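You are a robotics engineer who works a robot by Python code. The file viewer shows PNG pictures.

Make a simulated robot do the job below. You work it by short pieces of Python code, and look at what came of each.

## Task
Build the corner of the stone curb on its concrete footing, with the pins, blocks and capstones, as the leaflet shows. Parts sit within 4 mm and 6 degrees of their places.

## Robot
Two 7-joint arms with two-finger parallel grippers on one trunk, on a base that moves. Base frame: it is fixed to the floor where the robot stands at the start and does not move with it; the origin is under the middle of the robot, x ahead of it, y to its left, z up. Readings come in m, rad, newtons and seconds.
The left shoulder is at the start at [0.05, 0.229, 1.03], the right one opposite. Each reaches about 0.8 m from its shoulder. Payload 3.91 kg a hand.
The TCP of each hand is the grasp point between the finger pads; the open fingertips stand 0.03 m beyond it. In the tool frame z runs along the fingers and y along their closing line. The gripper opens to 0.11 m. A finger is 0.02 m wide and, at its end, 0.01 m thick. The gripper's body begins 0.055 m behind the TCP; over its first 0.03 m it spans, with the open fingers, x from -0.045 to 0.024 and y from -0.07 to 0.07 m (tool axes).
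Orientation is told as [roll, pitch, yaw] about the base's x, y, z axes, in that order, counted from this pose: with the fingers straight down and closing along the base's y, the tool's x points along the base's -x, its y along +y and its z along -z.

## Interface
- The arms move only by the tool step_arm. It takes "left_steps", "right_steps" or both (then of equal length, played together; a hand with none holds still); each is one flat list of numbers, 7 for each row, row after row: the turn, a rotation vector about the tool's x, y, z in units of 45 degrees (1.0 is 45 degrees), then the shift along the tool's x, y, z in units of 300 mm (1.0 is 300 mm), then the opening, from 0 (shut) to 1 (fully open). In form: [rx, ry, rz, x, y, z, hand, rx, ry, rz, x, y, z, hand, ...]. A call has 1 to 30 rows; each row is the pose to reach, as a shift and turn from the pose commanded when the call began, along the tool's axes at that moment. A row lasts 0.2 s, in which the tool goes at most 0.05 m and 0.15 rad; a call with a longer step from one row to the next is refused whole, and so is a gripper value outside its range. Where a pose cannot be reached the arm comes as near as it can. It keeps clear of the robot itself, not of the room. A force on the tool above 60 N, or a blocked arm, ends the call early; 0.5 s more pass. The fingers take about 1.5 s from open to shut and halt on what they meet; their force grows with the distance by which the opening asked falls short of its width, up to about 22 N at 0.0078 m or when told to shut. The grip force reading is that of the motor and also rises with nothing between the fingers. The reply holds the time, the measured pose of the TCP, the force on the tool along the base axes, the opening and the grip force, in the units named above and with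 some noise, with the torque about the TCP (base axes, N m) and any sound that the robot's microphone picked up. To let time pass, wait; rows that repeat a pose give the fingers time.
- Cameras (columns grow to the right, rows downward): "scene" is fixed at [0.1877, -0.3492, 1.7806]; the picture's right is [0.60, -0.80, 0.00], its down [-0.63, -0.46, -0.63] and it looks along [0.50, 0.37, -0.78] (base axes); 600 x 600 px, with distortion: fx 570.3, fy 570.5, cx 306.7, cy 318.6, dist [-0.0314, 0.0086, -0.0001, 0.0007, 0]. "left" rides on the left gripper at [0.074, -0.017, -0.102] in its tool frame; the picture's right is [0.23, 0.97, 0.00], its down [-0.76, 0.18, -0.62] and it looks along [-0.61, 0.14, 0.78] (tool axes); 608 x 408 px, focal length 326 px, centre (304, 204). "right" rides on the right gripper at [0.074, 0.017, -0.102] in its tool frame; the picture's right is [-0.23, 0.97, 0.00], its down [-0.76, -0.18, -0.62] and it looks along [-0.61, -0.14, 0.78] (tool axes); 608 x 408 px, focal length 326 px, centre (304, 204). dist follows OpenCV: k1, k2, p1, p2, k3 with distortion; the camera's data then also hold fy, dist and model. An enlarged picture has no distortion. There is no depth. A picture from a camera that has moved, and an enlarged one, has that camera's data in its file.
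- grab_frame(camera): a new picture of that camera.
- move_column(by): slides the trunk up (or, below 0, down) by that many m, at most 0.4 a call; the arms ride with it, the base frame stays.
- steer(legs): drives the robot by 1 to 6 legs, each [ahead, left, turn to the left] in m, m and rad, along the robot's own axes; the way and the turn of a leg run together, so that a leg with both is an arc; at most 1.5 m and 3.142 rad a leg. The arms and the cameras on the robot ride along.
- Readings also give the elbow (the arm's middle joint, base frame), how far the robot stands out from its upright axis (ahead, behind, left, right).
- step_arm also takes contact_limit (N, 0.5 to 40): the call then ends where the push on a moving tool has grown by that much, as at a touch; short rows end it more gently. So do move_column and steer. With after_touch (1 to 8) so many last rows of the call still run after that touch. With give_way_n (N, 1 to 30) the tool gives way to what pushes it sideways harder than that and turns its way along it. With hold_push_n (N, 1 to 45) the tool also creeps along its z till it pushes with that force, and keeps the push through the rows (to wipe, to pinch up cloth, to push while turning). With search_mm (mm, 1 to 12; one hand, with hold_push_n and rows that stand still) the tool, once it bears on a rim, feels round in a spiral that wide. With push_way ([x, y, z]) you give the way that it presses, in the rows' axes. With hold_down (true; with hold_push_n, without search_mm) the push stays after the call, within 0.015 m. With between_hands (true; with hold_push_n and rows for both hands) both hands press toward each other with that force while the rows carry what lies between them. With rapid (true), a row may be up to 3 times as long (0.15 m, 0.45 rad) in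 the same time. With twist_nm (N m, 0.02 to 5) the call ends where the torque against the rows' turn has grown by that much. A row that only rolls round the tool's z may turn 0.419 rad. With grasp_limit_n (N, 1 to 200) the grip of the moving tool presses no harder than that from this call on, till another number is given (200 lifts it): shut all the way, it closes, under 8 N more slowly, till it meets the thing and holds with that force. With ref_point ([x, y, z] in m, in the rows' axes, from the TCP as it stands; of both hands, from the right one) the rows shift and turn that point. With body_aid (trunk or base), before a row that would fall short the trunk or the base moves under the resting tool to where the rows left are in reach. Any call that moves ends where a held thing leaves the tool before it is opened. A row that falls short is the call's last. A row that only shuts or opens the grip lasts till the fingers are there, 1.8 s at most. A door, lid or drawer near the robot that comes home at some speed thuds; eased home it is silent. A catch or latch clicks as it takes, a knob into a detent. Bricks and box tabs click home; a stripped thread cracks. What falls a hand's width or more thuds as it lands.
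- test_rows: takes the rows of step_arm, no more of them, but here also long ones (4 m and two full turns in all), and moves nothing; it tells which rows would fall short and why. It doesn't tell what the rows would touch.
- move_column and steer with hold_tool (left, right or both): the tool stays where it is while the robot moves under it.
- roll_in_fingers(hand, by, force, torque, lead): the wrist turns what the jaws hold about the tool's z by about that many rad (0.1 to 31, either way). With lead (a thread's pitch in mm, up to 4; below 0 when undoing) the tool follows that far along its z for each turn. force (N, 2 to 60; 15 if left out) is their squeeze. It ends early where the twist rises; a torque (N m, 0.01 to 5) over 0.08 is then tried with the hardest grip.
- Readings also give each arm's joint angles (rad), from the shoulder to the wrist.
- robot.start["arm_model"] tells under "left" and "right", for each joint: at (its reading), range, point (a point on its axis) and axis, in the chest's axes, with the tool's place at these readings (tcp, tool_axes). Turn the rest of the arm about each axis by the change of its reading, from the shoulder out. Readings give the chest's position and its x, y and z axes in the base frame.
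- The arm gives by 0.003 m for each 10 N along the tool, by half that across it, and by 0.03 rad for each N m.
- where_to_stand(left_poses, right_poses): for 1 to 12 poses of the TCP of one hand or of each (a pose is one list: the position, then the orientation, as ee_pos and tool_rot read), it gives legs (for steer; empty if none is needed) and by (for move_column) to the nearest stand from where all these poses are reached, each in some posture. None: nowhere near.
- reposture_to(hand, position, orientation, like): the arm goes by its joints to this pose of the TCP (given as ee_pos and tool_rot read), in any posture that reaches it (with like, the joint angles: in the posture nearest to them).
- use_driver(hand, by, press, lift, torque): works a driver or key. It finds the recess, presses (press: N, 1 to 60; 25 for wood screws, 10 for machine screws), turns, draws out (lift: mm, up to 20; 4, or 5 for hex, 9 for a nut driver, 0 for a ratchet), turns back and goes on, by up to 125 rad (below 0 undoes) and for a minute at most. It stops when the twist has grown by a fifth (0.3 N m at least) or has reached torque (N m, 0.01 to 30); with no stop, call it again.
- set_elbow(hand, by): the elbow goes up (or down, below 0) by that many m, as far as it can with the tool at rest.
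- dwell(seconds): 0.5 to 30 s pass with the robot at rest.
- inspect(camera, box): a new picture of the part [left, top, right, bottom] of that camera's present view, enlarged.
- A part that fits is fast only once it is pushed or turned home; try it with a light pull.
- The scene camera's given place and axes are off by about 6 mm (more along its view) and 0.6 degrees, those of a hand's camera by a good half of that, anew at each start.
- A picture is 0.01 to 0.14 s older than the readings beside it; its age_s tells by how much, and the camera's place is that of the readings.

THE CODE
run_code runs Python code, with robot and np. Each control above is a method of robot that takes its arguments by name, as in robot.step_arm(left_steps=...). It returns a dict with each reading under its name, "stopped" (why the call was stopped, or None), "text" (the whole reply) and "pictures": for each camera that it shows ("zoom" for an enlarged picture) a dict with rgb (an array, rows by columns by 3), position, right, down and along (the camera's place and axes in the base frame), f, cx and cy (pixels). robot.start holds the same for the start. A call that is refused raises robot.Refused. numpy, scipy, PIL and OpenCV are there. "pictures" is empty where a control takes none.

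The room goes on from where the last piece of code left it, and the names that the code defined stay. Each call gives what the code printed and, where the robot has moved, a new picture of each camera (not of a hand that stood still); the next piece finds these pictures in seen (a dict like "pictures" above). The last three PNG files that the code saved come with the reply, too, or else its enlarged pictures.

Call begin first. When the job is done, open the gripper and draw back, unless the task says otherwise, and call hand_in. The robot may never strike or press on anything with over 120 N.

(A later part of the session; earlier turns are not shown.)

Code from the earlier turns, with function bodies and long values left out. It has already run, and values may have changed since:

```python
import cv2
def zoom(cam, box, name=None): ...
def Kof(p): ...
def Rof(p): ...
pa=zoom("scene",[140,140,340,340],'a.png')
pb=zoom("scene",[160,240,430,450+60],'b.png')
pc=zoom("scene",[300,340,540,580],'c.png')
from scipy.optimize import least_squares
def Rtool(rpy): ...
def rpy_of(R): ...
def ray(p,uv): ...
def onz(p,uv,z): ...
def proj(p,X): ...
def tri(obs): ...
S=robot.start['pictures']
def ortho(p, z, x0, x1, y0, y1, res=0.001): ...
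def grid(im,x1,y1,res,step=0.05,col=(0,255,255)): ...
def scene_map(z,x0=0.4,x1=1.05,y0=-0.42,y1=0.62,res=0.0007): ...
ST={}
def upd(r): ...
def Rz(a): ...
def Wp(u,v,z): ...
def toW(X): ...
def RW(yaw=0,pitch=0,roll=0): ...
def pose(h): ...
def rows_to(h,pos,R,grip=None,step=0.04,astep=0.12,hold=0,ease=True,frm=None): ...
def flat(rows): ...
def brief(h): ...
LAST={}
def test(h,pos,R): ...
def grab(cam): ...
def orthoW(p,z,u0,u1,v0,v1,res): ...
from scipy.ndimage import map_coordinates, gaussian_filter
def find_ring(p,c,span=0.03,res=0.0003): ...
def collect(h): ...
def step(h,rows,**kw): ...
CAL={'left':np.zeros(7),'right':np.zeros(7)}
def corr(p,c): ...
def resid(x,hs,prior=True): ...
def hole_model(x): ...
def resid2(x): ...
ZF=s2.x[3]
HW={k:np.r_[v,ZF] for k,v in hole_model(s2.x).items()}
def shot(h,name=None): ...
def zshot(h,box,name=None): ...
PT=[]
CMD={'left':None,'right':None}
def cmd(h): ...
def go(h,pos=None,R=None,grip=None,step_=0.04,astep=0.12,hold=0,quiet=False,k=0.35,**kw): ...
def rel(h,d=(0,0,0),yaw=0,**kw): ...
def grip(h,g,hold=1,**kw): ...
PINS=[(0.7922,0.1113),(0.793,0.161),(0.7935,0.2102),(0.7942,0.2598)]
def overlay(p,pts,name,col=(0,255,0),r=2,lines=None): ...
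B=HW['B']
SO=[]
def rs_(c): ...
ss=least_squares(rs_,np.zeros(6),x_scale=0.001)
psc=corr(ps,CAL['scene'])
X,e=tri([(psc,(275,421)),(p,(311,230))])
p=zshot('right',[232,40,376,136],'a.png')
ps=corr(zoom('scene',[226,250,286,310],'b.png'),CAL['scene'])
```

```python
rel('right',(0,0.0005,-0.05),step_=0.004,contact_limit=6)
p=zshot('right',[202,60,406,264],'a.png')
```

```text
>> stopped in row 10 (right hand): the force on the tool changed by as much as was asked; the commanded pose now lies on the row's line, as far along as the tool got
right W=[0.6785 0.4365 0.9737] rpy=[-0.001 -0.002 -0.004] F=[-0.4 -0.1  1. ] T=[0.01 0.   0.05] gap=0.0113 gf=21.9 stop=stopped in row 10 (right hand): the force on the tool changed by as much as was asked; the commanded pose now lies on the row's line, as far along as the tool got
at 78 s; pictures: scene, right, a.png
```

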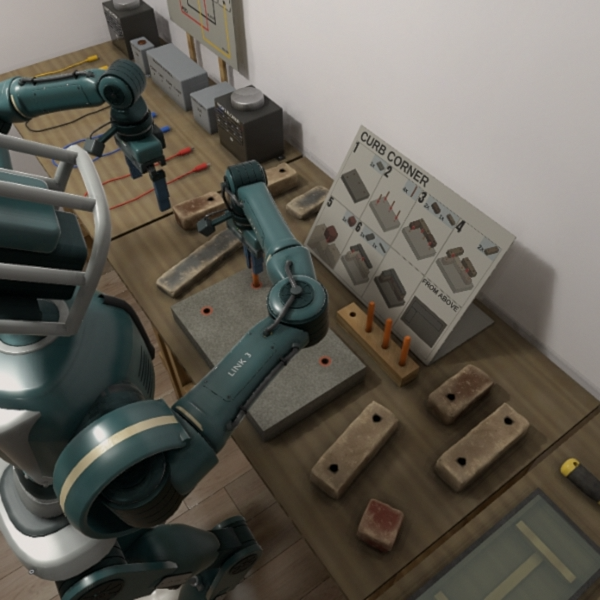

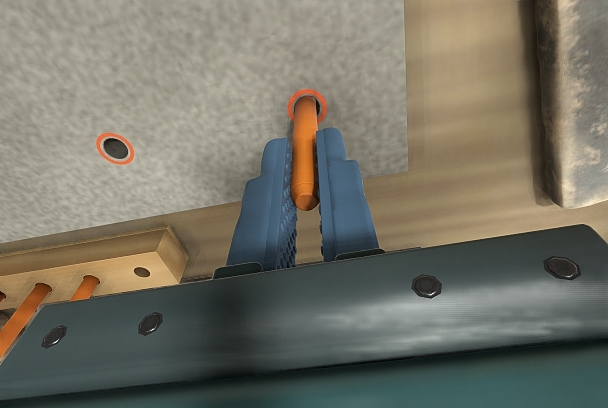

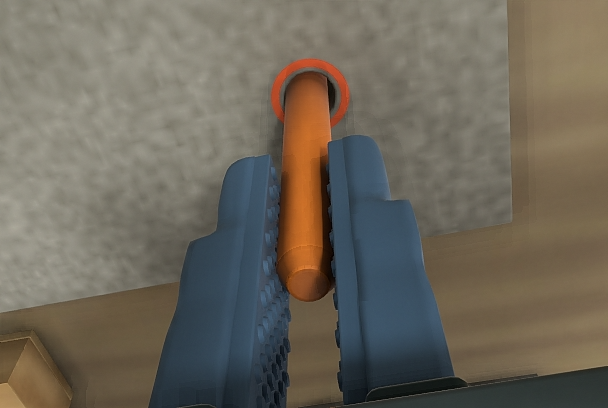

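```python
r=step('right',[[0,0,0,0,0,0,0]]*6,hold_push_n=10);CMD['right']=None;print(brief('right'))
grip('right',0.33)
rel('right',(0,0,0.06),step_=0.02)
p=zshot('right',[202,60,406,264],'a.png')
ps=corr(zoom('scene',[216,230,296,310],'b.png'),CAL['scene'])
```

```text
right W=[0.6785 0.4365 0.9736] rpy=[ 0.001 -0.002 -0.004] F=[-0.8 -0.1 11.9] T=[-0.04  0.04 -0.04] gap=0.0113 gf=21.8 stop=None
right W=[0.6785 0.4378 0.973 ] rpy=[-0.001 -0.002 -0.004] F=[-0.9  0.5 -0.4] T=[ 0.02  0.01 -0.01] gap=0.0359 gf=0.0 stop=None
right W=[0.678  0.4358 1.0309] rpy=[-0.003 -0.002 -0.004] F=[ 0.5 -0.2  0.3] T=[-0.01  0.05  0.03] gap=0.0359 gf=0.0 stop=None
at 82 s; pictures: scene, right, a.png, b.png
```

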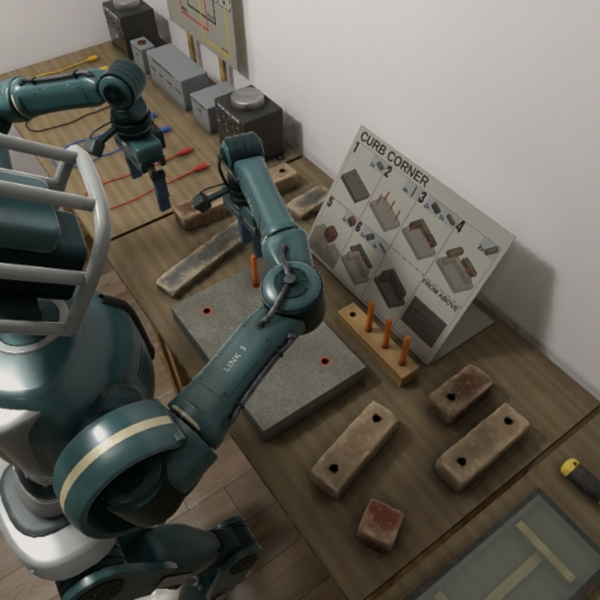

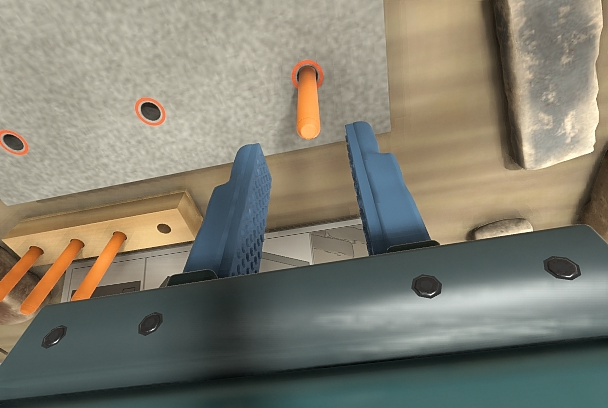

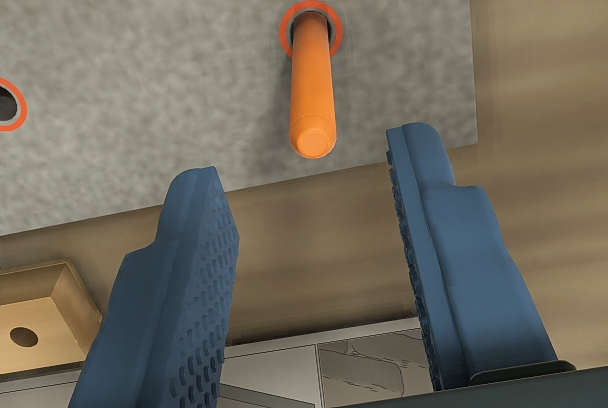

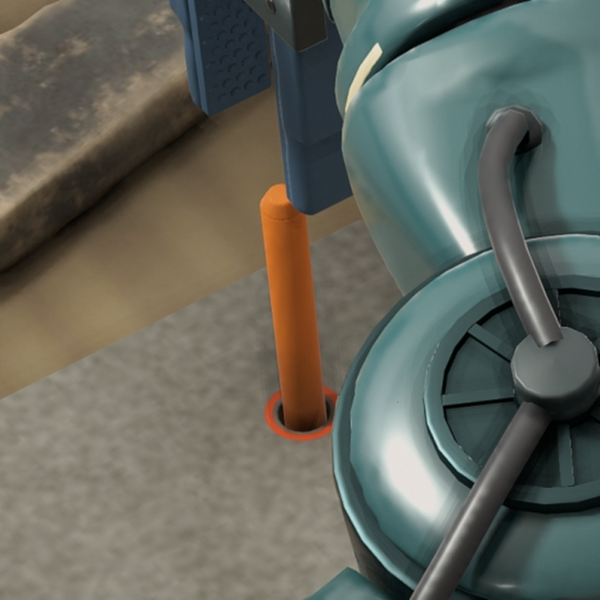

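```python
def fetch_pin(i):
    go('right',Wp(PINS[i][0]+0.0005,PINS[i][1]+0.0003,1.035),RW(),grip=0.33,hold=1,quiet=True)
    go('right',Wp(PINS[i][0]+0.001,PINS[i][1]+0.0003,1.0),RW(),step_=0.02,quiet=True)
    r=go('right',Wp(PINS[i][0]+0.001,PINS[i][1]+0.0003,0.959),RW(),step_=0.02,contact_limit=5)
    assert not r['stopped']
    grip('right',0.0)
    assert 0.009<ST['right_finger_gap']<0.013
    rel('right',(0,0,0.07),step_=0.015,quiet=True)
def over_hole(k):
    c=HW[k]
    go('right',Wp(c[0]-0.0005,c[1]-0.0005,1.03),RW(),hold=1,quiet=True)
    go('right',Wp(c[0]-0.0005,c[1]-0.0005,1.003),RW(),step_=0.012,hold=1)
    p=zshot('right',[232,40,376,136],'a.png')
    uv=proj(corr(S['scene'],CAL['scene']),Wp(*c))[0]
    ps=corr(zoom('scene',[uv[0]-30,uv[1]-35,uv[0]+30,uv[1]+25],'b.png'),CAL['scene'])
    return p,ps
fetch_pin(2);p,ps=over_hole('A')
```

```text
right W=[0.7947 0.2104 0.9579] rpy=[0.002 0.    0.005] F=[-0.  -0.5  0. ] T=[-0.02  0.   -0.01] gap=0.0359 gf=0.1 stop=None
right W=[0.7947 0.2104 0.9579] rpy=[0.002 0.    0.005] F=[ 0.9 -0.2  0.3] T=[0.02 0.01 0.05] gap=0.0109 gf=22.4 stop=None
right W=[0.5588 0.4375 1.0039] rpy=[ 0.    -0.004 -0.005] F=[ 0.3  0.3 -0.3] T=[-0.01 -0.03 -0.01] gap=0.0109 gf=21.7 stop=None
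at 93 s; pictures: scene, right, a.png, b.png
```

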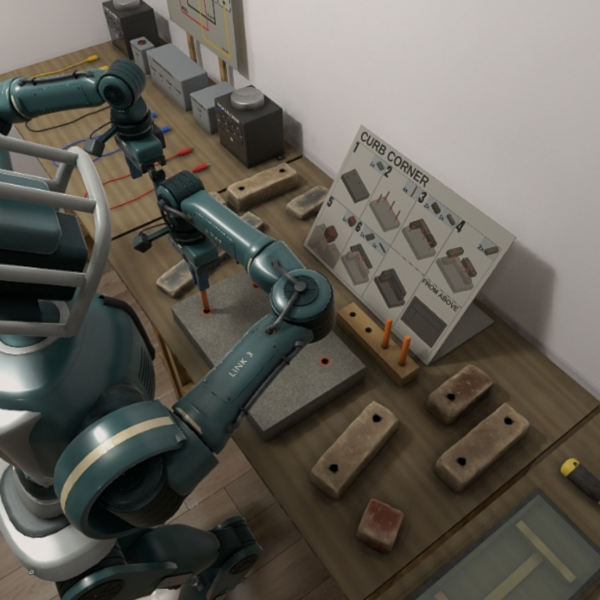

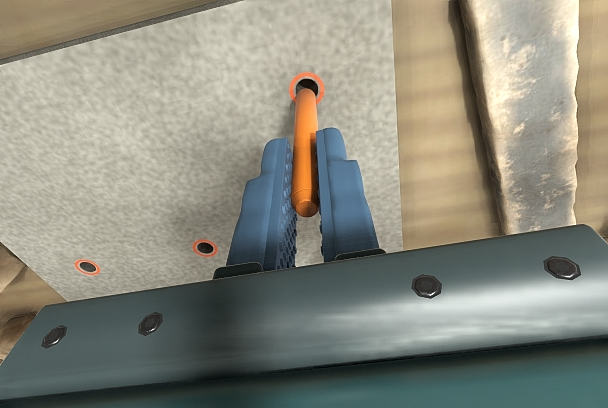

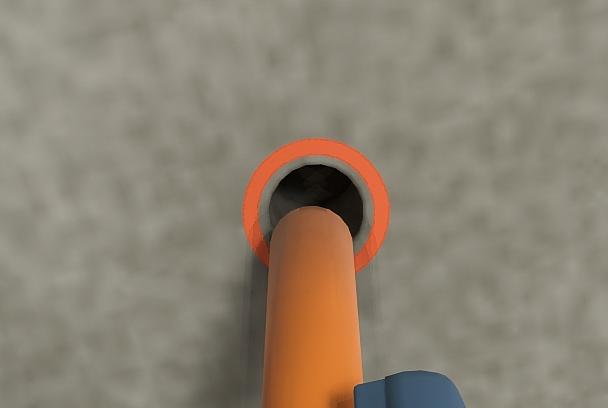

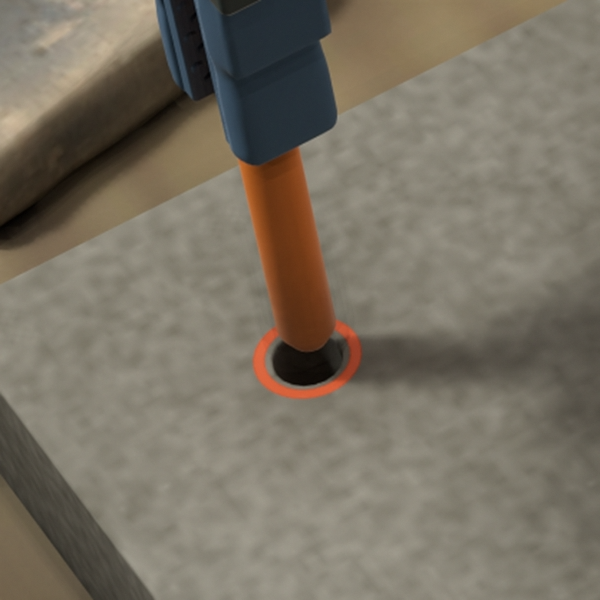

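```python
def insert_pin(du,dv):
    rel('right',(du,dv,-0.002),quiet=True)
    rel('right',(0,0,-0.045),step_=0.004,contact_limit=6)
    z=ST['right_ee_pos'][2]
    if z>0.976: print('NOT IN');return False
    r=step('right',[[0,0,0,0,0,0,0]]*5,hold_push_n=8);CMD['right']=None;print(brief('right'))
    grip('right',0.33)
    rel('right',(0,0,0.065),step_=0.02,quiet=True);return True
if insert_pin(-0.001,0.0006):
    fetch_pin(1);p,ps=over_hole('C')
```

```text
>> stopped in row 10 (right hand): the force on the tool changed by as much as was asked; the commanded pose now lies on the row's line, as far along as the tool got
right W=[0.5579 0.439  0.9706] rpy=[ 0.002 -0.004 -0.005] F=[-0.1  0.3  1.1] T=[0.   0.02 0.02] gap=0.0109 gf=22.0 stop=stopped in row 10 (right hand): the force on the tool changed by as much as was asked; the commanded pose now lies on the row's line, as far along as the tool got
right W=[0.5581 0.4387 0.9705] rpy=[ 0.005  0.    -0.006] F=[-1.6  0.2  7.4] T=[ 0.02  0.03 -0.02] gap=0.0109 gf=21.9 stop=None
right W=[0.5579 0.4388 0.9706] rpy=[ 0.001 -0.004 -0.004] F=[-0.6  0.9  0. ] T=[-0.04  0.02 -0.01] gap=0.0361 gf=0.0 stop=None
right W=[0.7941 0.1628 0.9561] rpy=[-0.001  0.004  0.004] F=[-0.4 -0.1  0.1] T=[-0.01 -0.03  0.01] gap=0.0361 gf=0.0 stop=None
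right W=[0.794  0.1625 0.9559] rpy=[-0.005  0.004  0.002] F=[0.  0.3 0.2] T=[-0.03  0.01 -0.02] gap=0.0112 gf=22.1 stop=None
right W=[0.6781 0.315  1.0036] rpy=[-0.    -0.001 -0.004] F=[0.1 0.4 0.2] T=[-0.04 -0.01  0.02] gap=0.0112 gf=22.1 stop=None
at 111 s; pictures: scene, right, a.png, b.png
```

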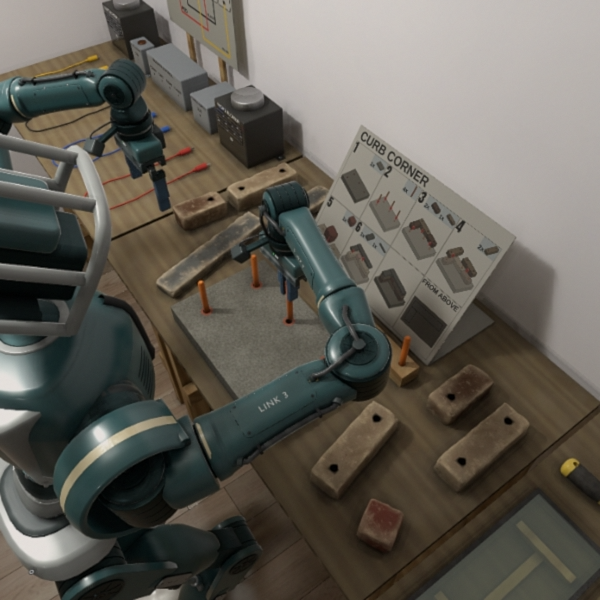

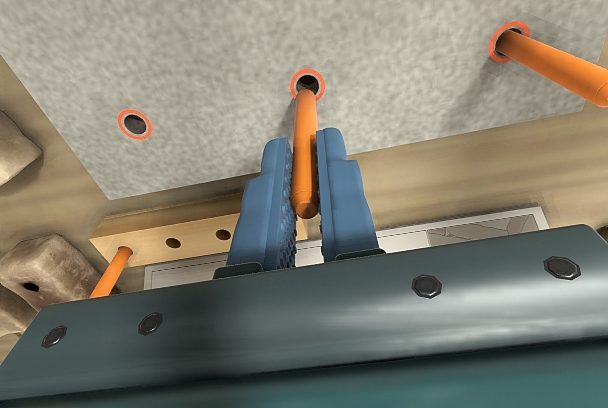

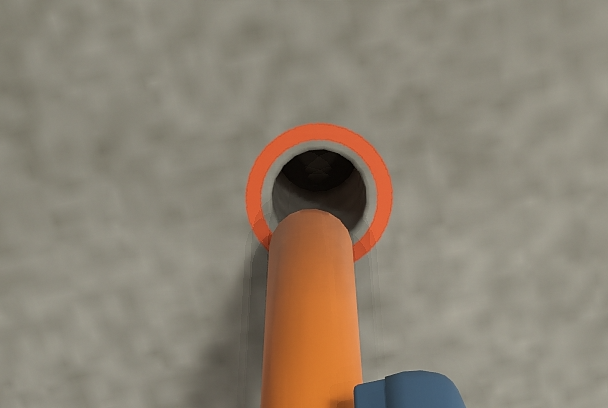

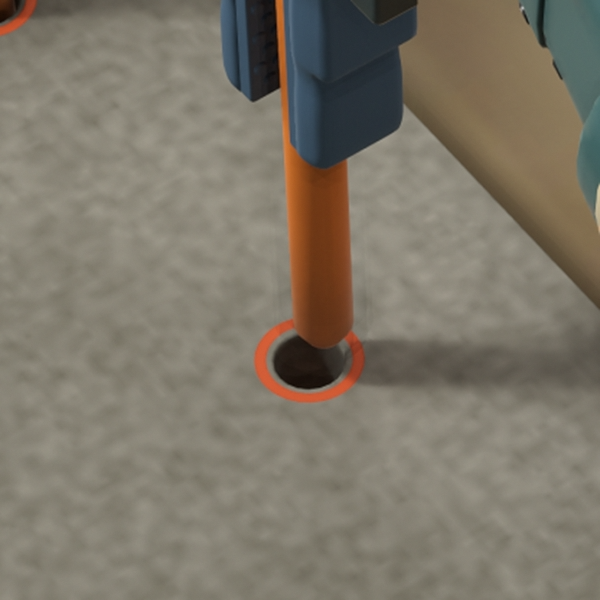

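```python
def look_hole(k):
    p=zshot('right',[232,40,376,136],'a.png')
    uv=proj(corr(S['scene'],CAL['scene']),Wp(*HW[k]))[0]
    ps=corr(zoom('scene',[uv[0]-30,uv[1]-35,uv[0]+30,uv[1]+25],'b.png'),CAL['scene'])
    return p,ps
rel('right',(-0.0027,0.0019,-0.005),hold=1)
p,ps=look_hole('C')
```

```text
right W=[0.6739 0.3167 0.9996] rpy=[ 0.    -0.002 -0.004] F=[-0.6  0.7 -0.4] T=[-0.01  0.05 -0.03] gap=0.0112 gf=22.0 stop=None
at 112 s; pictures: scene, right, a.png, b.png
```

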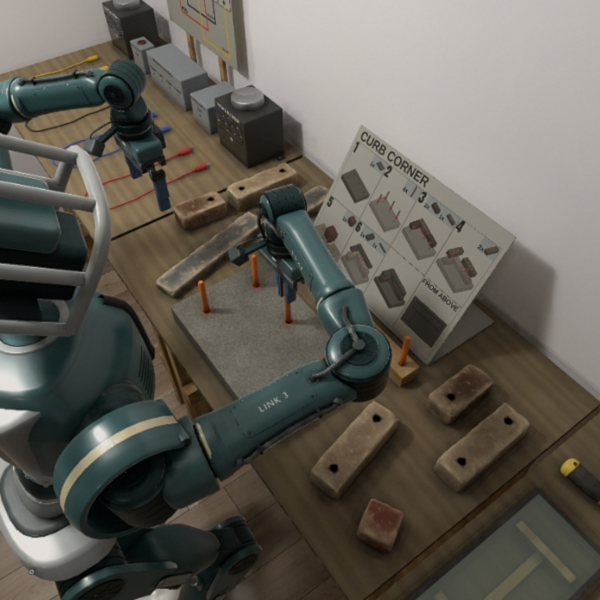

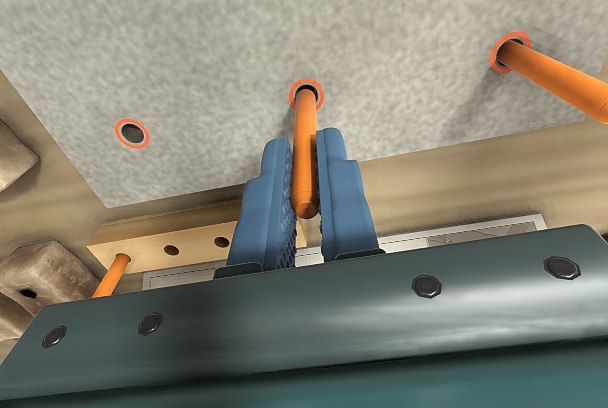

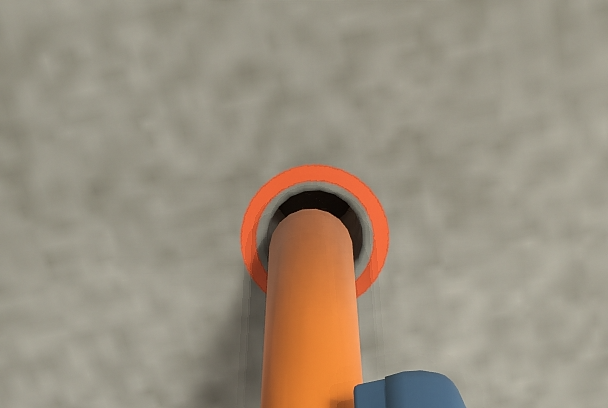

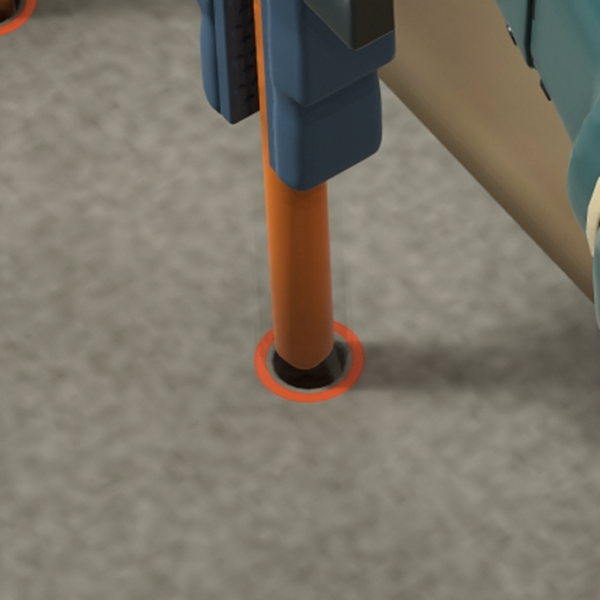

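```python
if insert_pin(0.0008,0.0):
    fetch_pin(0);p,ps=over_hole('D')
```

```text
>> stopped in row 10 (right hand): the force on the tool changed by as much as was asked; the commanded pose now lies on the row's line, as far along as the tool got
right W=[0.6744 0.3182 0.9694] rpy=[ 0.003 -0.011 -0.003] F=[0.6 0.6 0.4] T=[ 0.01 -0.05  0.  ] gap=0.0112 gf=22.0 stop=stopped in row 10 (right hand): the force on the tool changed by as much as was asked; the commanded pose now lies on the row's line, as far along as the tool got
right W=[0.675  0.3179 0.9692] rpy=[ 0.005 -0.001 -0.001] F=[1.6 0.1 9. ] T=[ 0.03 -0.1  -0.01] gap=0.0112 gf=22.2 stop=None
right W=[0.6749 0.3179 0.9693] rpy=[ 0.003 -0.001 -0.001] F=[-0.9  0.  -0.3] T=[ 0.    0.02 -0.04] gap=0.0361 gf=0.0 stop=None
right W=[0.7933 0.1115 0.9579] rpy=[-0.004  0.003 -0.002] F=[0.2 0.1 0.2] T=[ 0.03 -0.03  0.01] gap=0.0361 gf=0.0 stop=None
right W=[0.7933 0.1113 0.9579] rpy=[-0.004  0.003 -0.002] F=[0.6 0.1 0.7] T=[-0.02 -0.03  0.  ] gap=0.0109 gf=21.9 stop=None
right W=[0.6738 0.1962 1.0009] rpy=[ 0.004 -0.001 -0.003] F=[0.1 0.7 0.1] T=[-0.03 -0.02  0.  ] gap=0.0109 gf=21.8 stop=None
at 129 s; pictures: scene, right, a.png, b.png
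```

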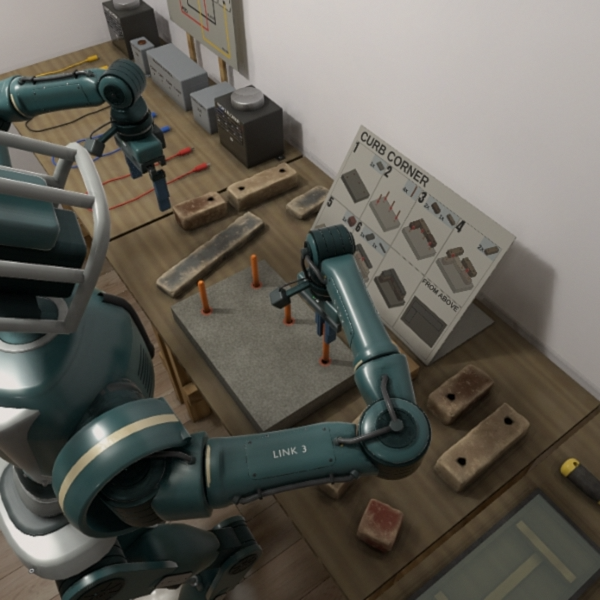

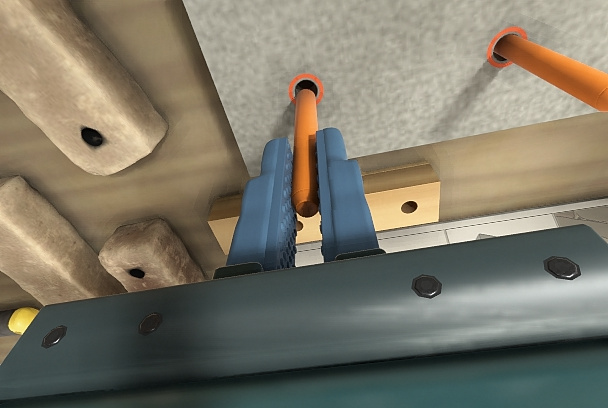

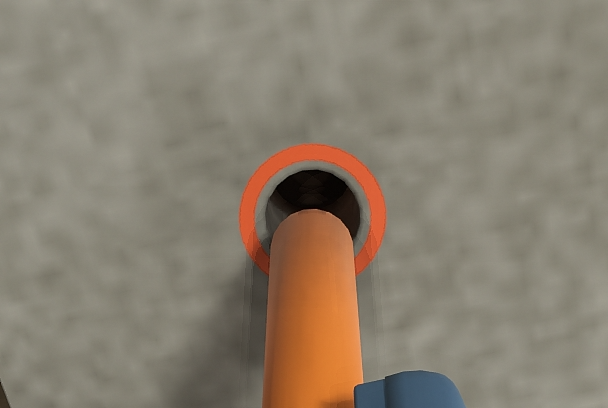

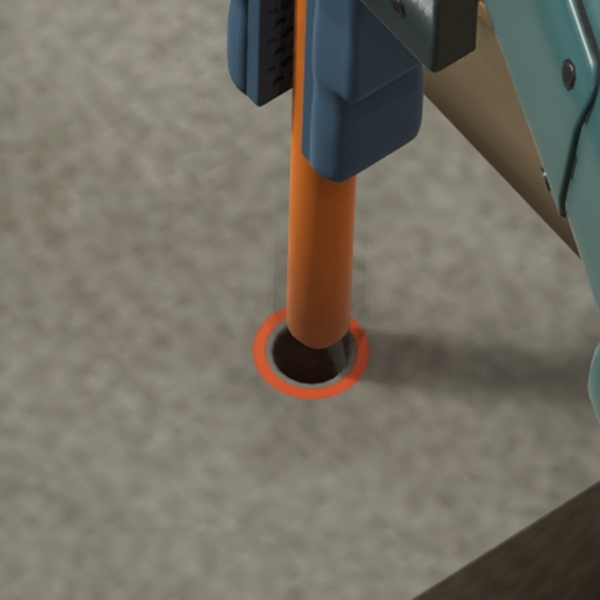

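```python
if insert_pin(-0.0013,0.0003):
    go('right',Wp(0.56,0.0,1.06),RW(0.2),grip=1.0,hold=3)
    v1=shot('right','a.png')
    go('right',Wp(0.70,-0.06,1.06),RW(0.2),hold=2)
    v2=shot('right','b.png')
    go('right',Wp(0.66,-0.07,1.08),RW(0.9),hold=2)
    v3=shot('right','c.png')
```

```text
>> stopped in row 11 (right hand): the force on the tool changed by as much as was asked; the commanded pose now lies on the row's line, as far along as the tool got
right W=[0.6739 0.1975 0.972 ] rpy=[ 0.004 -0.003 -0.003] F=[ 0.3 -0.6  1.9] T=[-0.03  0.    0.01] gap=0.0109 gf=21.8 stop=stopped in row 11 (right hand): the force on the tool changed by as much as was asked; the commanded pose now lies on the row's line, as far along as the tool got
right W=[0.6738 0.1974 0.9719] rpy=[ 0.004 -0.005 -0.002] F=[-0.8 -0.9  8.9] T=[-0.08  0.05 -0.04] gap=0.0109 gf=21.7 stop=None
right W=[0.6739 0.1975 0.972 ] rpy=[ 0.004 -0.003 -0.002] F=[-0.8  0.6  0.3] T=[-0.01  0.02 -0.02] gap=0.0359 gf=0.0 stop=None
right W=[0.5593 0.0007 1.0563] rpy=[-0.002  0.003  0.201] F=[-0.2 -0.7  0.2] T=[ 0.01 -0.01  0.01] gap=0.1098 gf=0.0 stop=None
right W=[ 0.6994 -0.0577  1.0545] rpy=[-0.002  0.005  0.201] F=[0.2 0.3 0.1] T=[ 0.03  0.01 -0.01] gap=0.1098 gf=0.1 stop=None
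  >> right hand out of reach, approached as far as the arm can: row 4 (row 4: joint 6, 7 at its end (1 is at the shoulder); short by 0.01 m and 0.157 rad)
right W=[ 0.6849 -0.0625  1.0649] rpy=[-0.003  0.002  0.457] F=[ 0.7  0.1 -0.2] T=[-0.    0.01  0.  ] gap=0.1098 gf=0.1 stop=None
at 141 s; pictures: scene, right, a.png, b.png, c.png
```

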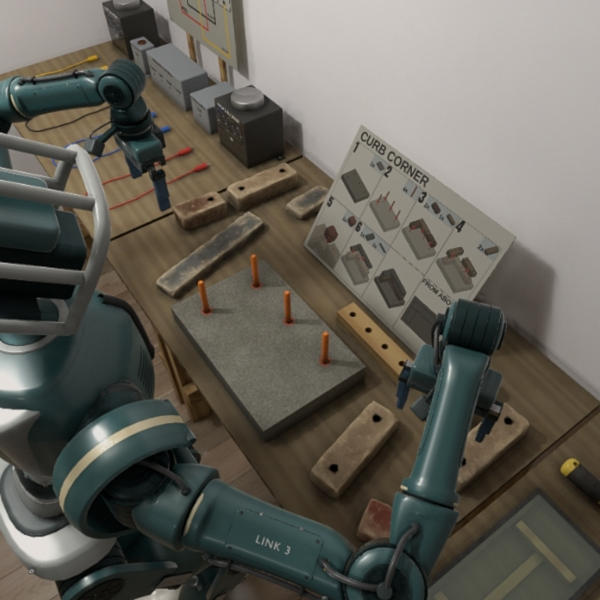

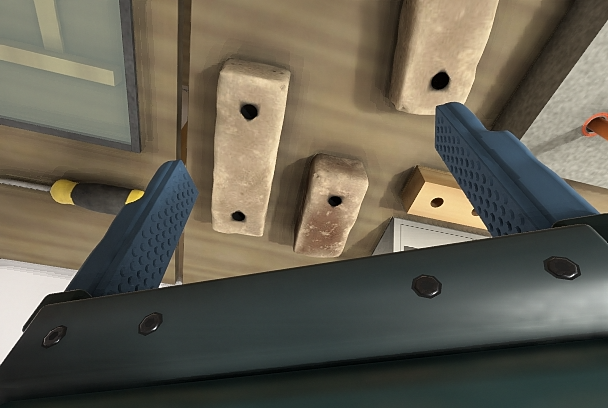

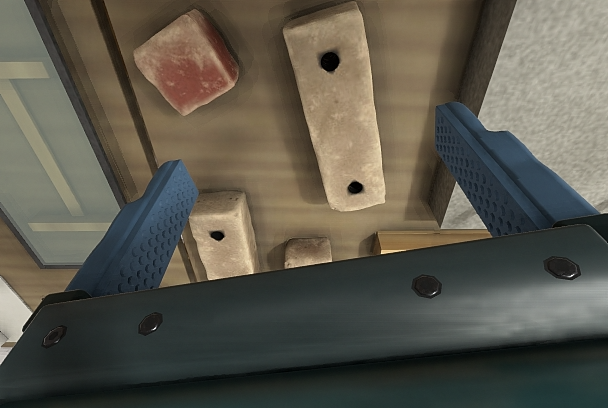

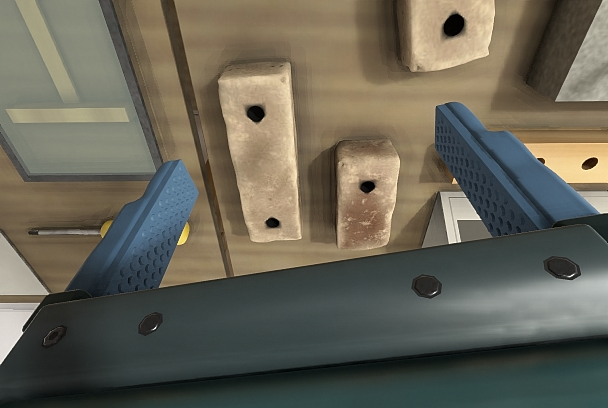

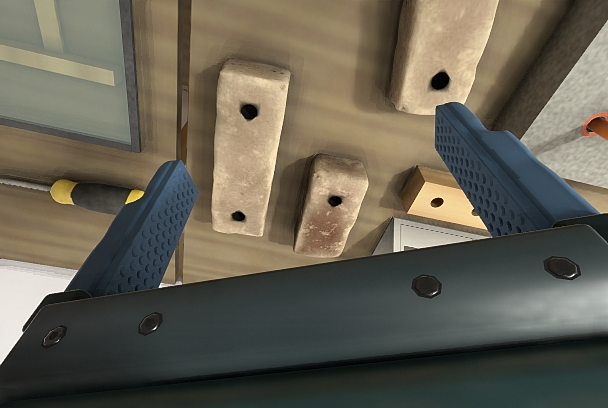

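```python
pcc=corr(pc,CAL['scene']);pac=corr(pa,CAL['scene'])
for n,o in dict(L1near=[(v1,(329.5,61.5)),(pcc,(85,316))],L1far=[(v1,(355,187)),(v2,(454,25)),(v3,(440,80.5)),(pcc,(190,194))],L2near=[(v1,(217,235)),(v2,(255.5,114)),(v3,(249.5,111.5)),(pcc,(402,300))],L2far=[(v2,(272,222.5)),(v3,(237.5,216)),(pcc,(517,201))],S1=[(v2,(367.5,186)),(v3,(335,201)),(pcc,(375,140))]).items():
    X,e=tri(o);print(n,toW(X),np.round(e,4))
def om(p,z,u0,u1,v0,v1,res=0.0004,name=None,step=0.02):
    im,m,U,V=orthoW(p,z,u0,u1,v0,v1,res);I=grid(im,u1,v1,res,step)
    if name:I.save(name)
    return I
om(v1,0.897,0.5,0.74,-0.16,0.1,name='a.png');om(v2,0.897,0.69,0.93,-0.16,0.1,name='b.png')
```

```text
L1near [0.5563 0.0188 0.8943] [0.0006 0.0006]
L1far [0.6726 0.0465 0.8934] [0.0005 0.0002 0.0008 0.0012]
L2near [ 0.7343 -0.1001  0.8939] [0.0009 0.001  0.0007 0.0013]
L2far [ 0.8528 -0.0964  0.8953] [0.0003 0.0014 0.0017]
S1 [0.8138 0.0009 0.8874] [0.0008 0.0006 0.0013]
at 141 s; pictures: a.png, b.png
```

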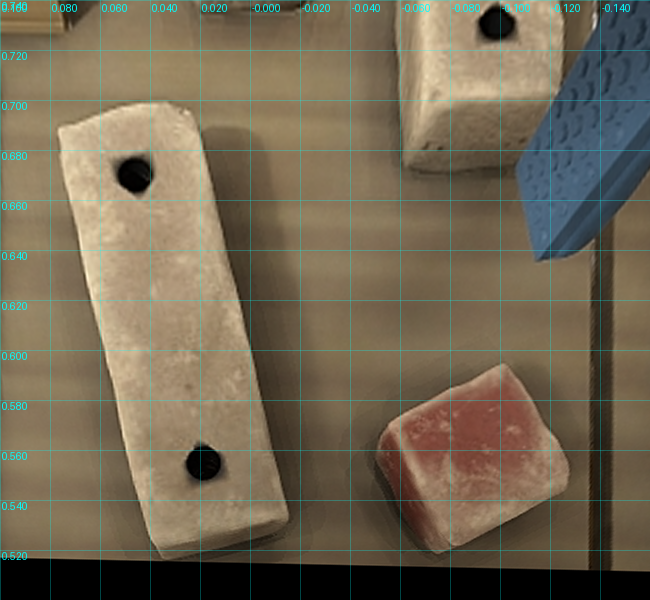

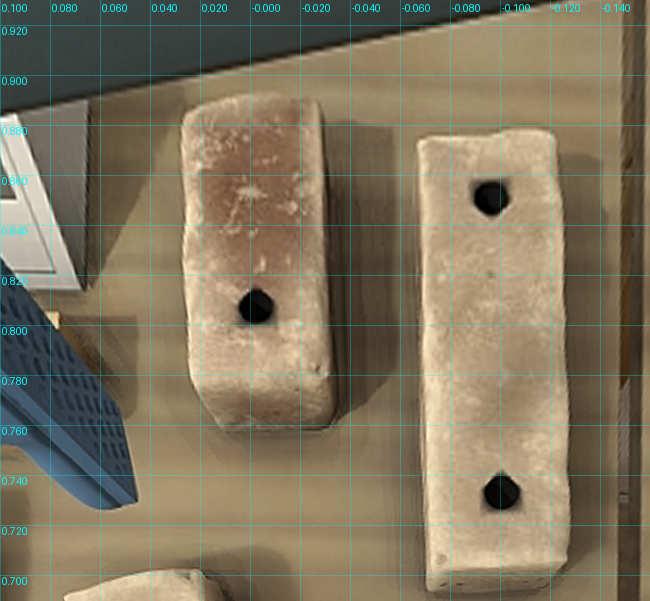

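```python
def dark_hole(p,c,span=0.016,res=0.0002,dbg=False):
    im,m,U,V=orthoW(p,c[2],c[0]-span,c[0]+span,c[1]-span,c[1]+span,res)
    g=gaussian_filter(im.astype(float).mean(2),1.0);g[~m]=np.median(g)
    lo=np.percentile(g,3);hi=np.percentile(g,65);b=(g<lo+0.35*(hi-lo)).astype(np.uint8)
    n,lab,st,ce=cv2.connectedComponentsWithStats(b)
    if n<2: return None
    i=min(range(1,n),key=lambda i:abs(st[i,4]*res*res-1.6e-4)/1.6e-4+np.hypot(*(ce[i]-len(g)/2))*res/0.02)
    X=np.array([U[0,0]-ce[i][1]*res,V[0,0]-ce[i][0]*res,c[2]]);return X,2*np.sqrt(st[i,4]/np.pi)*res
go('right',Wp(0.6145,0.0327,1.0),RW(0.234),grip=0.8,hold=2)
p=shot('right','a.png')
for c in [(0.5563,0.0188,0.896),(0.6726,0.0465,0.896)]:
    print(dark_hole(p,c),dark_hole(v1,c),dark_hole(pcc,c))
```

```text
right W=[0.6148 0.0327 1.0004] rpy=[0.001 0.002 0.237] F=[-0.1  0.4  0.4] T=[ 0.03  0.02 -0.03] gap=0.0881 gf=0.1 stop=None
None (array([0.555 , 0.0187, 0.896 ]), np.float64(0.014095258016811002)) (array([0.5556, 0.018 , 0.896 ]), np.float64(0.01397004500411526))
(array([0.6727, 0.0458, 0.896 ]), np.float64(0.014306851128449783)) (array([0.671 , 0.0463, 0.896 ]), np.float64(0.014349505189189296)) (array([0.6725, 0.046 , 0.896 ]), np.float64(0.014324639088979478))
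at 143 s; pictures: scene, right, a.png
```

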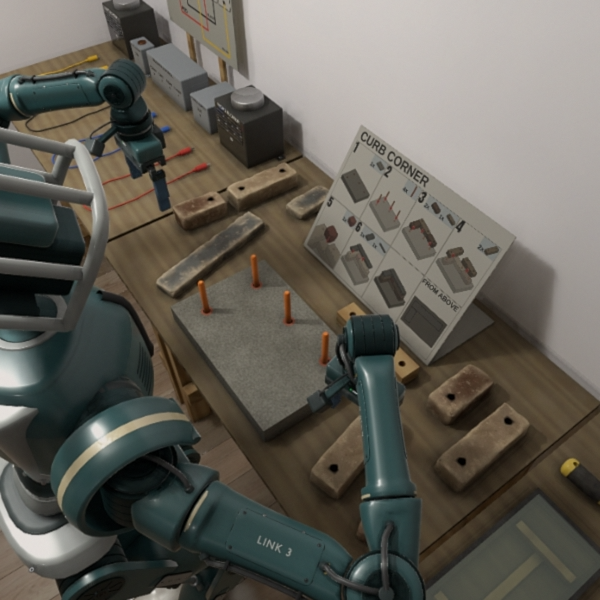

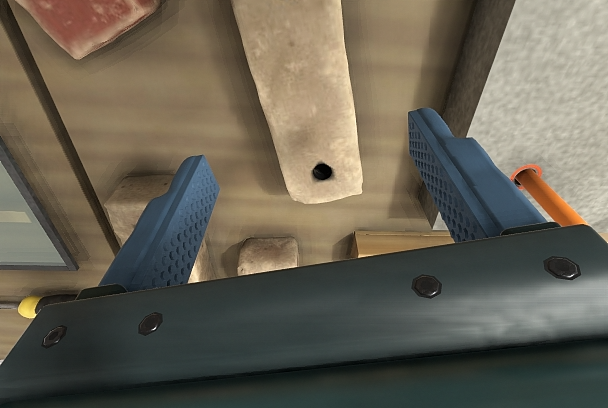

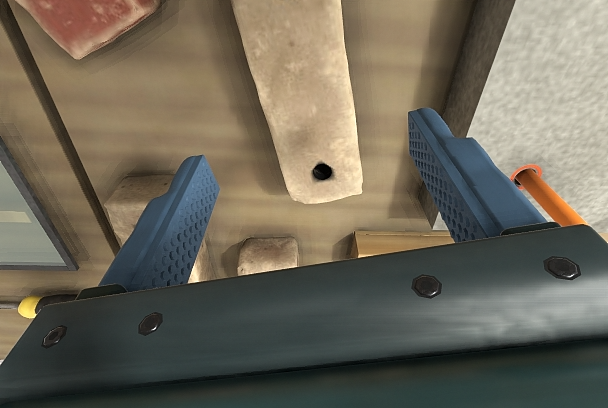

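```python
go('right',Wp(0.614,0.032,0.94),RW(0.233),step_=0.03,quiet=True)
go('right',Wp(0.614,0.032,0.892),RW(0.233),step_=0.015,contact_limit=6)
grip('right',0.0)
p=shot('right')
ps=corr(zoom('scene',[300,390,420,510],'a.png'),CAL['scene'])
for c in [(0.5563,0.0188,0.896),(0.6726,0.0465,0.896)]:
    print(dark_hole(p,c),dark_hole(ps,c))
print(LAST['r']['text'])
```

```text
>> stopped in row 3 (right hand): the force on the tool changed by as much as was asked; the commanded pose now lies on the row's line, as far along as the tool got
right W=[0.614  0.0328 0.9242] rpy=[0.002 0.001 0.232] F=[-0.6 -0.1  1.8] T=[0.02 0.02 0.  ] gap=0.0881 gf=0.1 stop=stopped in row 3 (right hand): the force on the tool changed by as much as was asked; the commanded pose now lies on the row's line, as far along as the tool got
right W=[0.614  0.033  0.9243] rpy=[0.002 0.001 0.232] F=[-0.   0.1 -0.5] T=[ 0.02  0.04 -0.02] gap=0.0002 gf=17.1 stop=None
(array([0.5488, 0.0188, 0.896 ]), np.float64(0.026420462675842863)) (array([0.5522, 0.033 , 0.896 ]), np.float64(0.011313091488924617))
(array([0.6821, 0.0455, 0.896 ]), np.float64(0.012809961456829909)) (array([0.6848, 0.0359, 0.896 ]), np.float64(0.010425148801748274))
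t: 147.2
left_ee_pos: [0.7139, 0.4073, 1.1212]
left_tool_rot: [0.002, 0.003, -0.305]
left_ft_force: [-0.3, -0.2, -0.4]
left_mean force: [-0.01, 0.24, 0.06]
left_ft_torque: [0.03, 0.02, 0.01]
left_finger_gap: 0.11
left_finger_force: 0.2
left_joint angles: [2.595, 1.199, -2.094, 2.1, 2.091, -1.791, 0.853]
left_elbow: [0.5834, 0.6663, 1.2369]
right_ee_pos: [0.596, -0.1511, 0.9243]
right_tool_rot: [0.002, 0.001, -0.07]
right_ft_force: [0.0, 0.1, -0.5]
right_mean force: [-0.01, 0.08, 0.33]
right_ft_torque: [0.03, 0.03, -0.02]
right_finger_gap: 0.0002
right_finger_force: 17.1
right_joint angles: [1.23, 1.134, -1.236, 2.131, -1.679, 1.665, -2.4]
right_elbow: [0.3504, -0.325, 1.0896]
right joints allow a turn about the tool's z of: [5.411, -0.524]
trunk travel left (down, up): [-0.352, 0.151]
robot x, y, heading: [0.3135, 0.2117, -0.292]
stands out: [0.425, 0.295, 0.58, 0.568]
chest position: [0.313, 0.2126, 1.1307]
chest axes: [[0.9566, -0.2915, 0.0], [0.2915, 0.9566, 0.0], [0.0, 0.0, 1.0]]
at 147 s; pictures: scene, right, a.png
```

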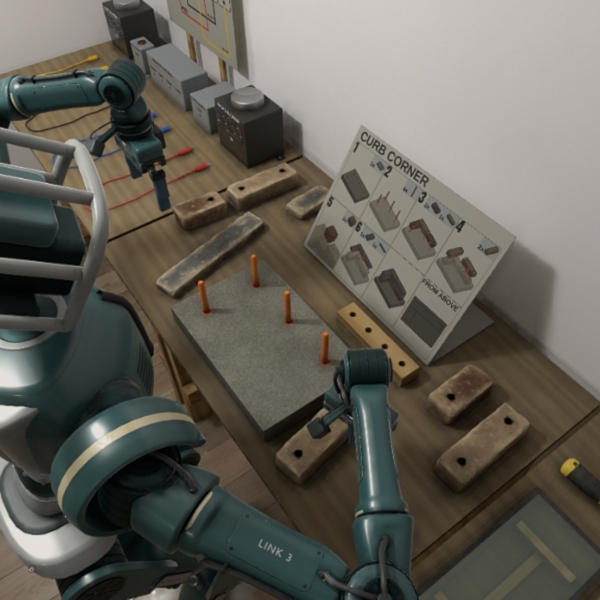

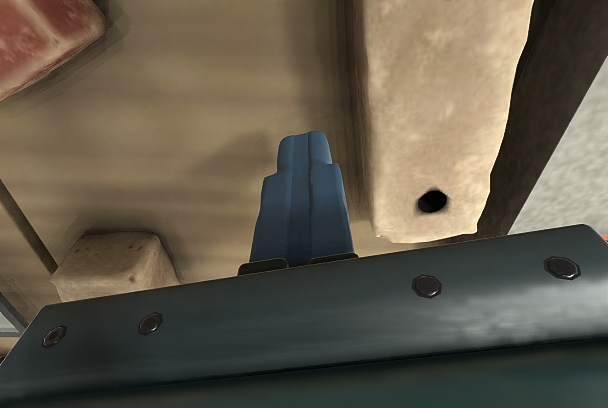

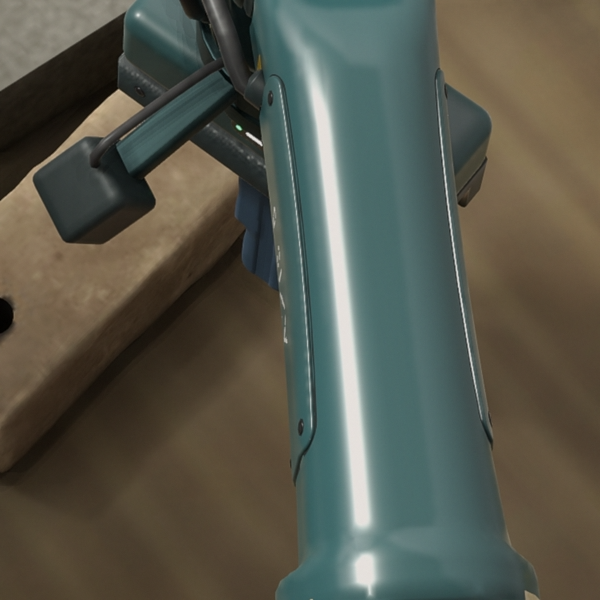

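```python
rel('right',(0,0,0.08),step_=0.02)
go('right',Wp(0.55,0.06,1.05),RW(0.1),grip=1.0,hold=6)
v1=shot('right','a.png')
om(v1,0.897,0.5,0.76,-0.12,0.22,name='b.png')
go('right',Wp(0.52,-0.12,1.10),RW(-0.3),hold=2)
v2=shot('right')
ps=corr(zoom('scene',[170,240,440,510],'c.png'),CAL['scene'])
```

```text
right W=[0.6136 0.0326 1.0064] rpy=[0.002 0.001 0.232] F=[-0.   0.1  0.1] T=[-0.02  0.02  0.01] gap=0.0002 gf=17.4 stop=None
right W=[0.5504 0.0599 1.05  ] rpy=[ 0.    -0.01   0.098] F=[-0.5  0.6  0.2] T=[ 0.03  0.02 -0.03] gap=0.11 gf=0.1 stop=None
  >> right hand out of reach, approached as far as the arm can: row 5 (row 5: joint 6 at its end (1 is at the shoulder); short by 0.023 m and 0.052 rad)
right W=[ 0.5261 -0.0812  1.0877] rpy=[ 0.002  0.001 -0.212] F=[ 0.2 -0.2 -0.9] T=[0. 0. 0.] gap=0.11 gf=0.1 stop=None
at 152 s; pictures: scene, right, a.png, b.png, c.png
```

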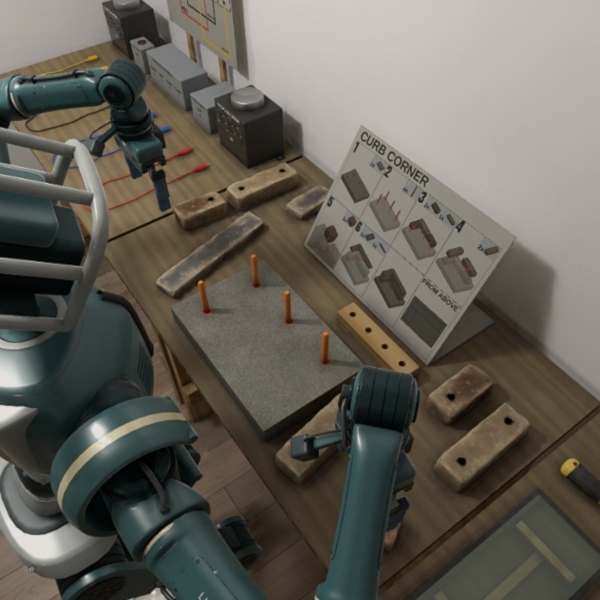

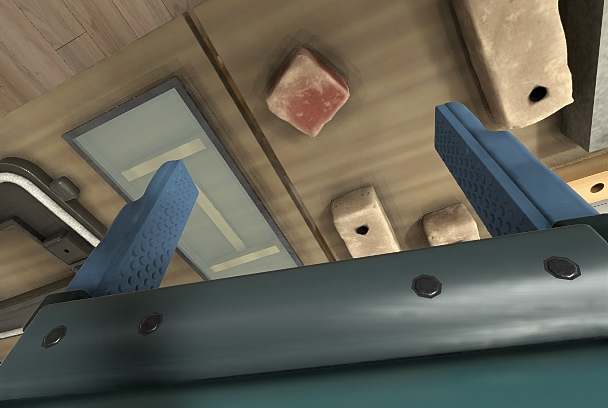

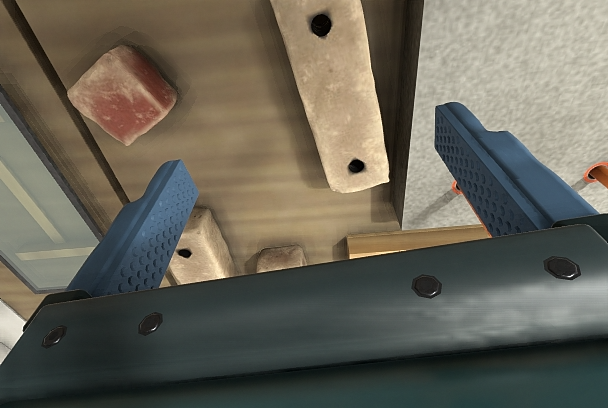

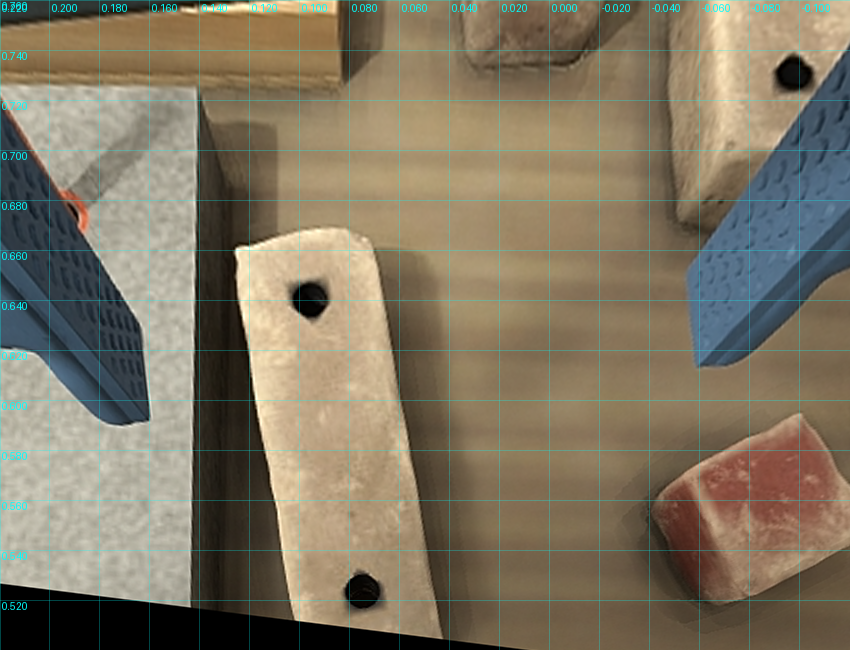

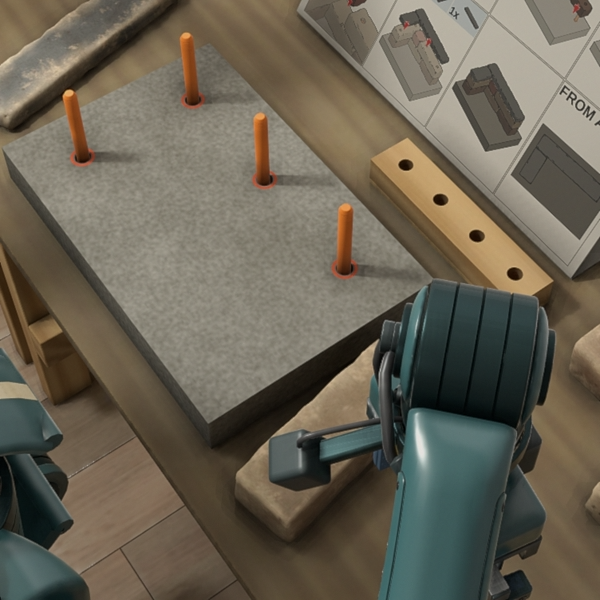

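```python
r=upd(robot.move_column(by=0.06));CMD['left']=CMD['right']=None
hh=[dark_hole(v1,c)[0] for c in [(0.5235,0.075,0.896),(0.6405,0.096,0.896)]];print(hh)
cen=(hh[0]+hh[1])/2;yw=np.arctan2(*(hh[1]-hh[0])[[1,0]]);print(cen,yw)
go('right',Wp(cen[0],cen[1],1.0),RW(yw),grip=0.62,hold=3)
go('right',Wp(cen[0]+0.0003,cen[1]-0.001,0.945),RW(yw),step_=0.02,hold=1)
p=shot('right','a.png');print(dark_hole(p,hh[1]))
```

```text
[array([0.5237, 0.0752, 0.896 ]), array([0.641 , 0.0963, 0.896 ])]
[0.5823 0.0857 0.896 ] 0.17813955171012535
right W=[0.5802 0.0836 1.0015] rpy=[ 0.    -0.002  0.18 ] F=[ 0.  -0.1  0.1] T=[ 0.04 -0.02 -0.01] gap=0.0682 gf=0.0 stop=None
right W=[0.5822 0.0861 0.9436] rpy=[-0.002 -0.002  0.18 ] F=[ 0.1 -0.6 -0.2] T=[0.03 0.01 0.02] gap=0.0682 gf=0.1 stop=None
(array([0.641 , 0.0959, 0.896 ]), np.float64(0.014172729820942021))
at 157 s; pictures: scene, right, left, a.png
```

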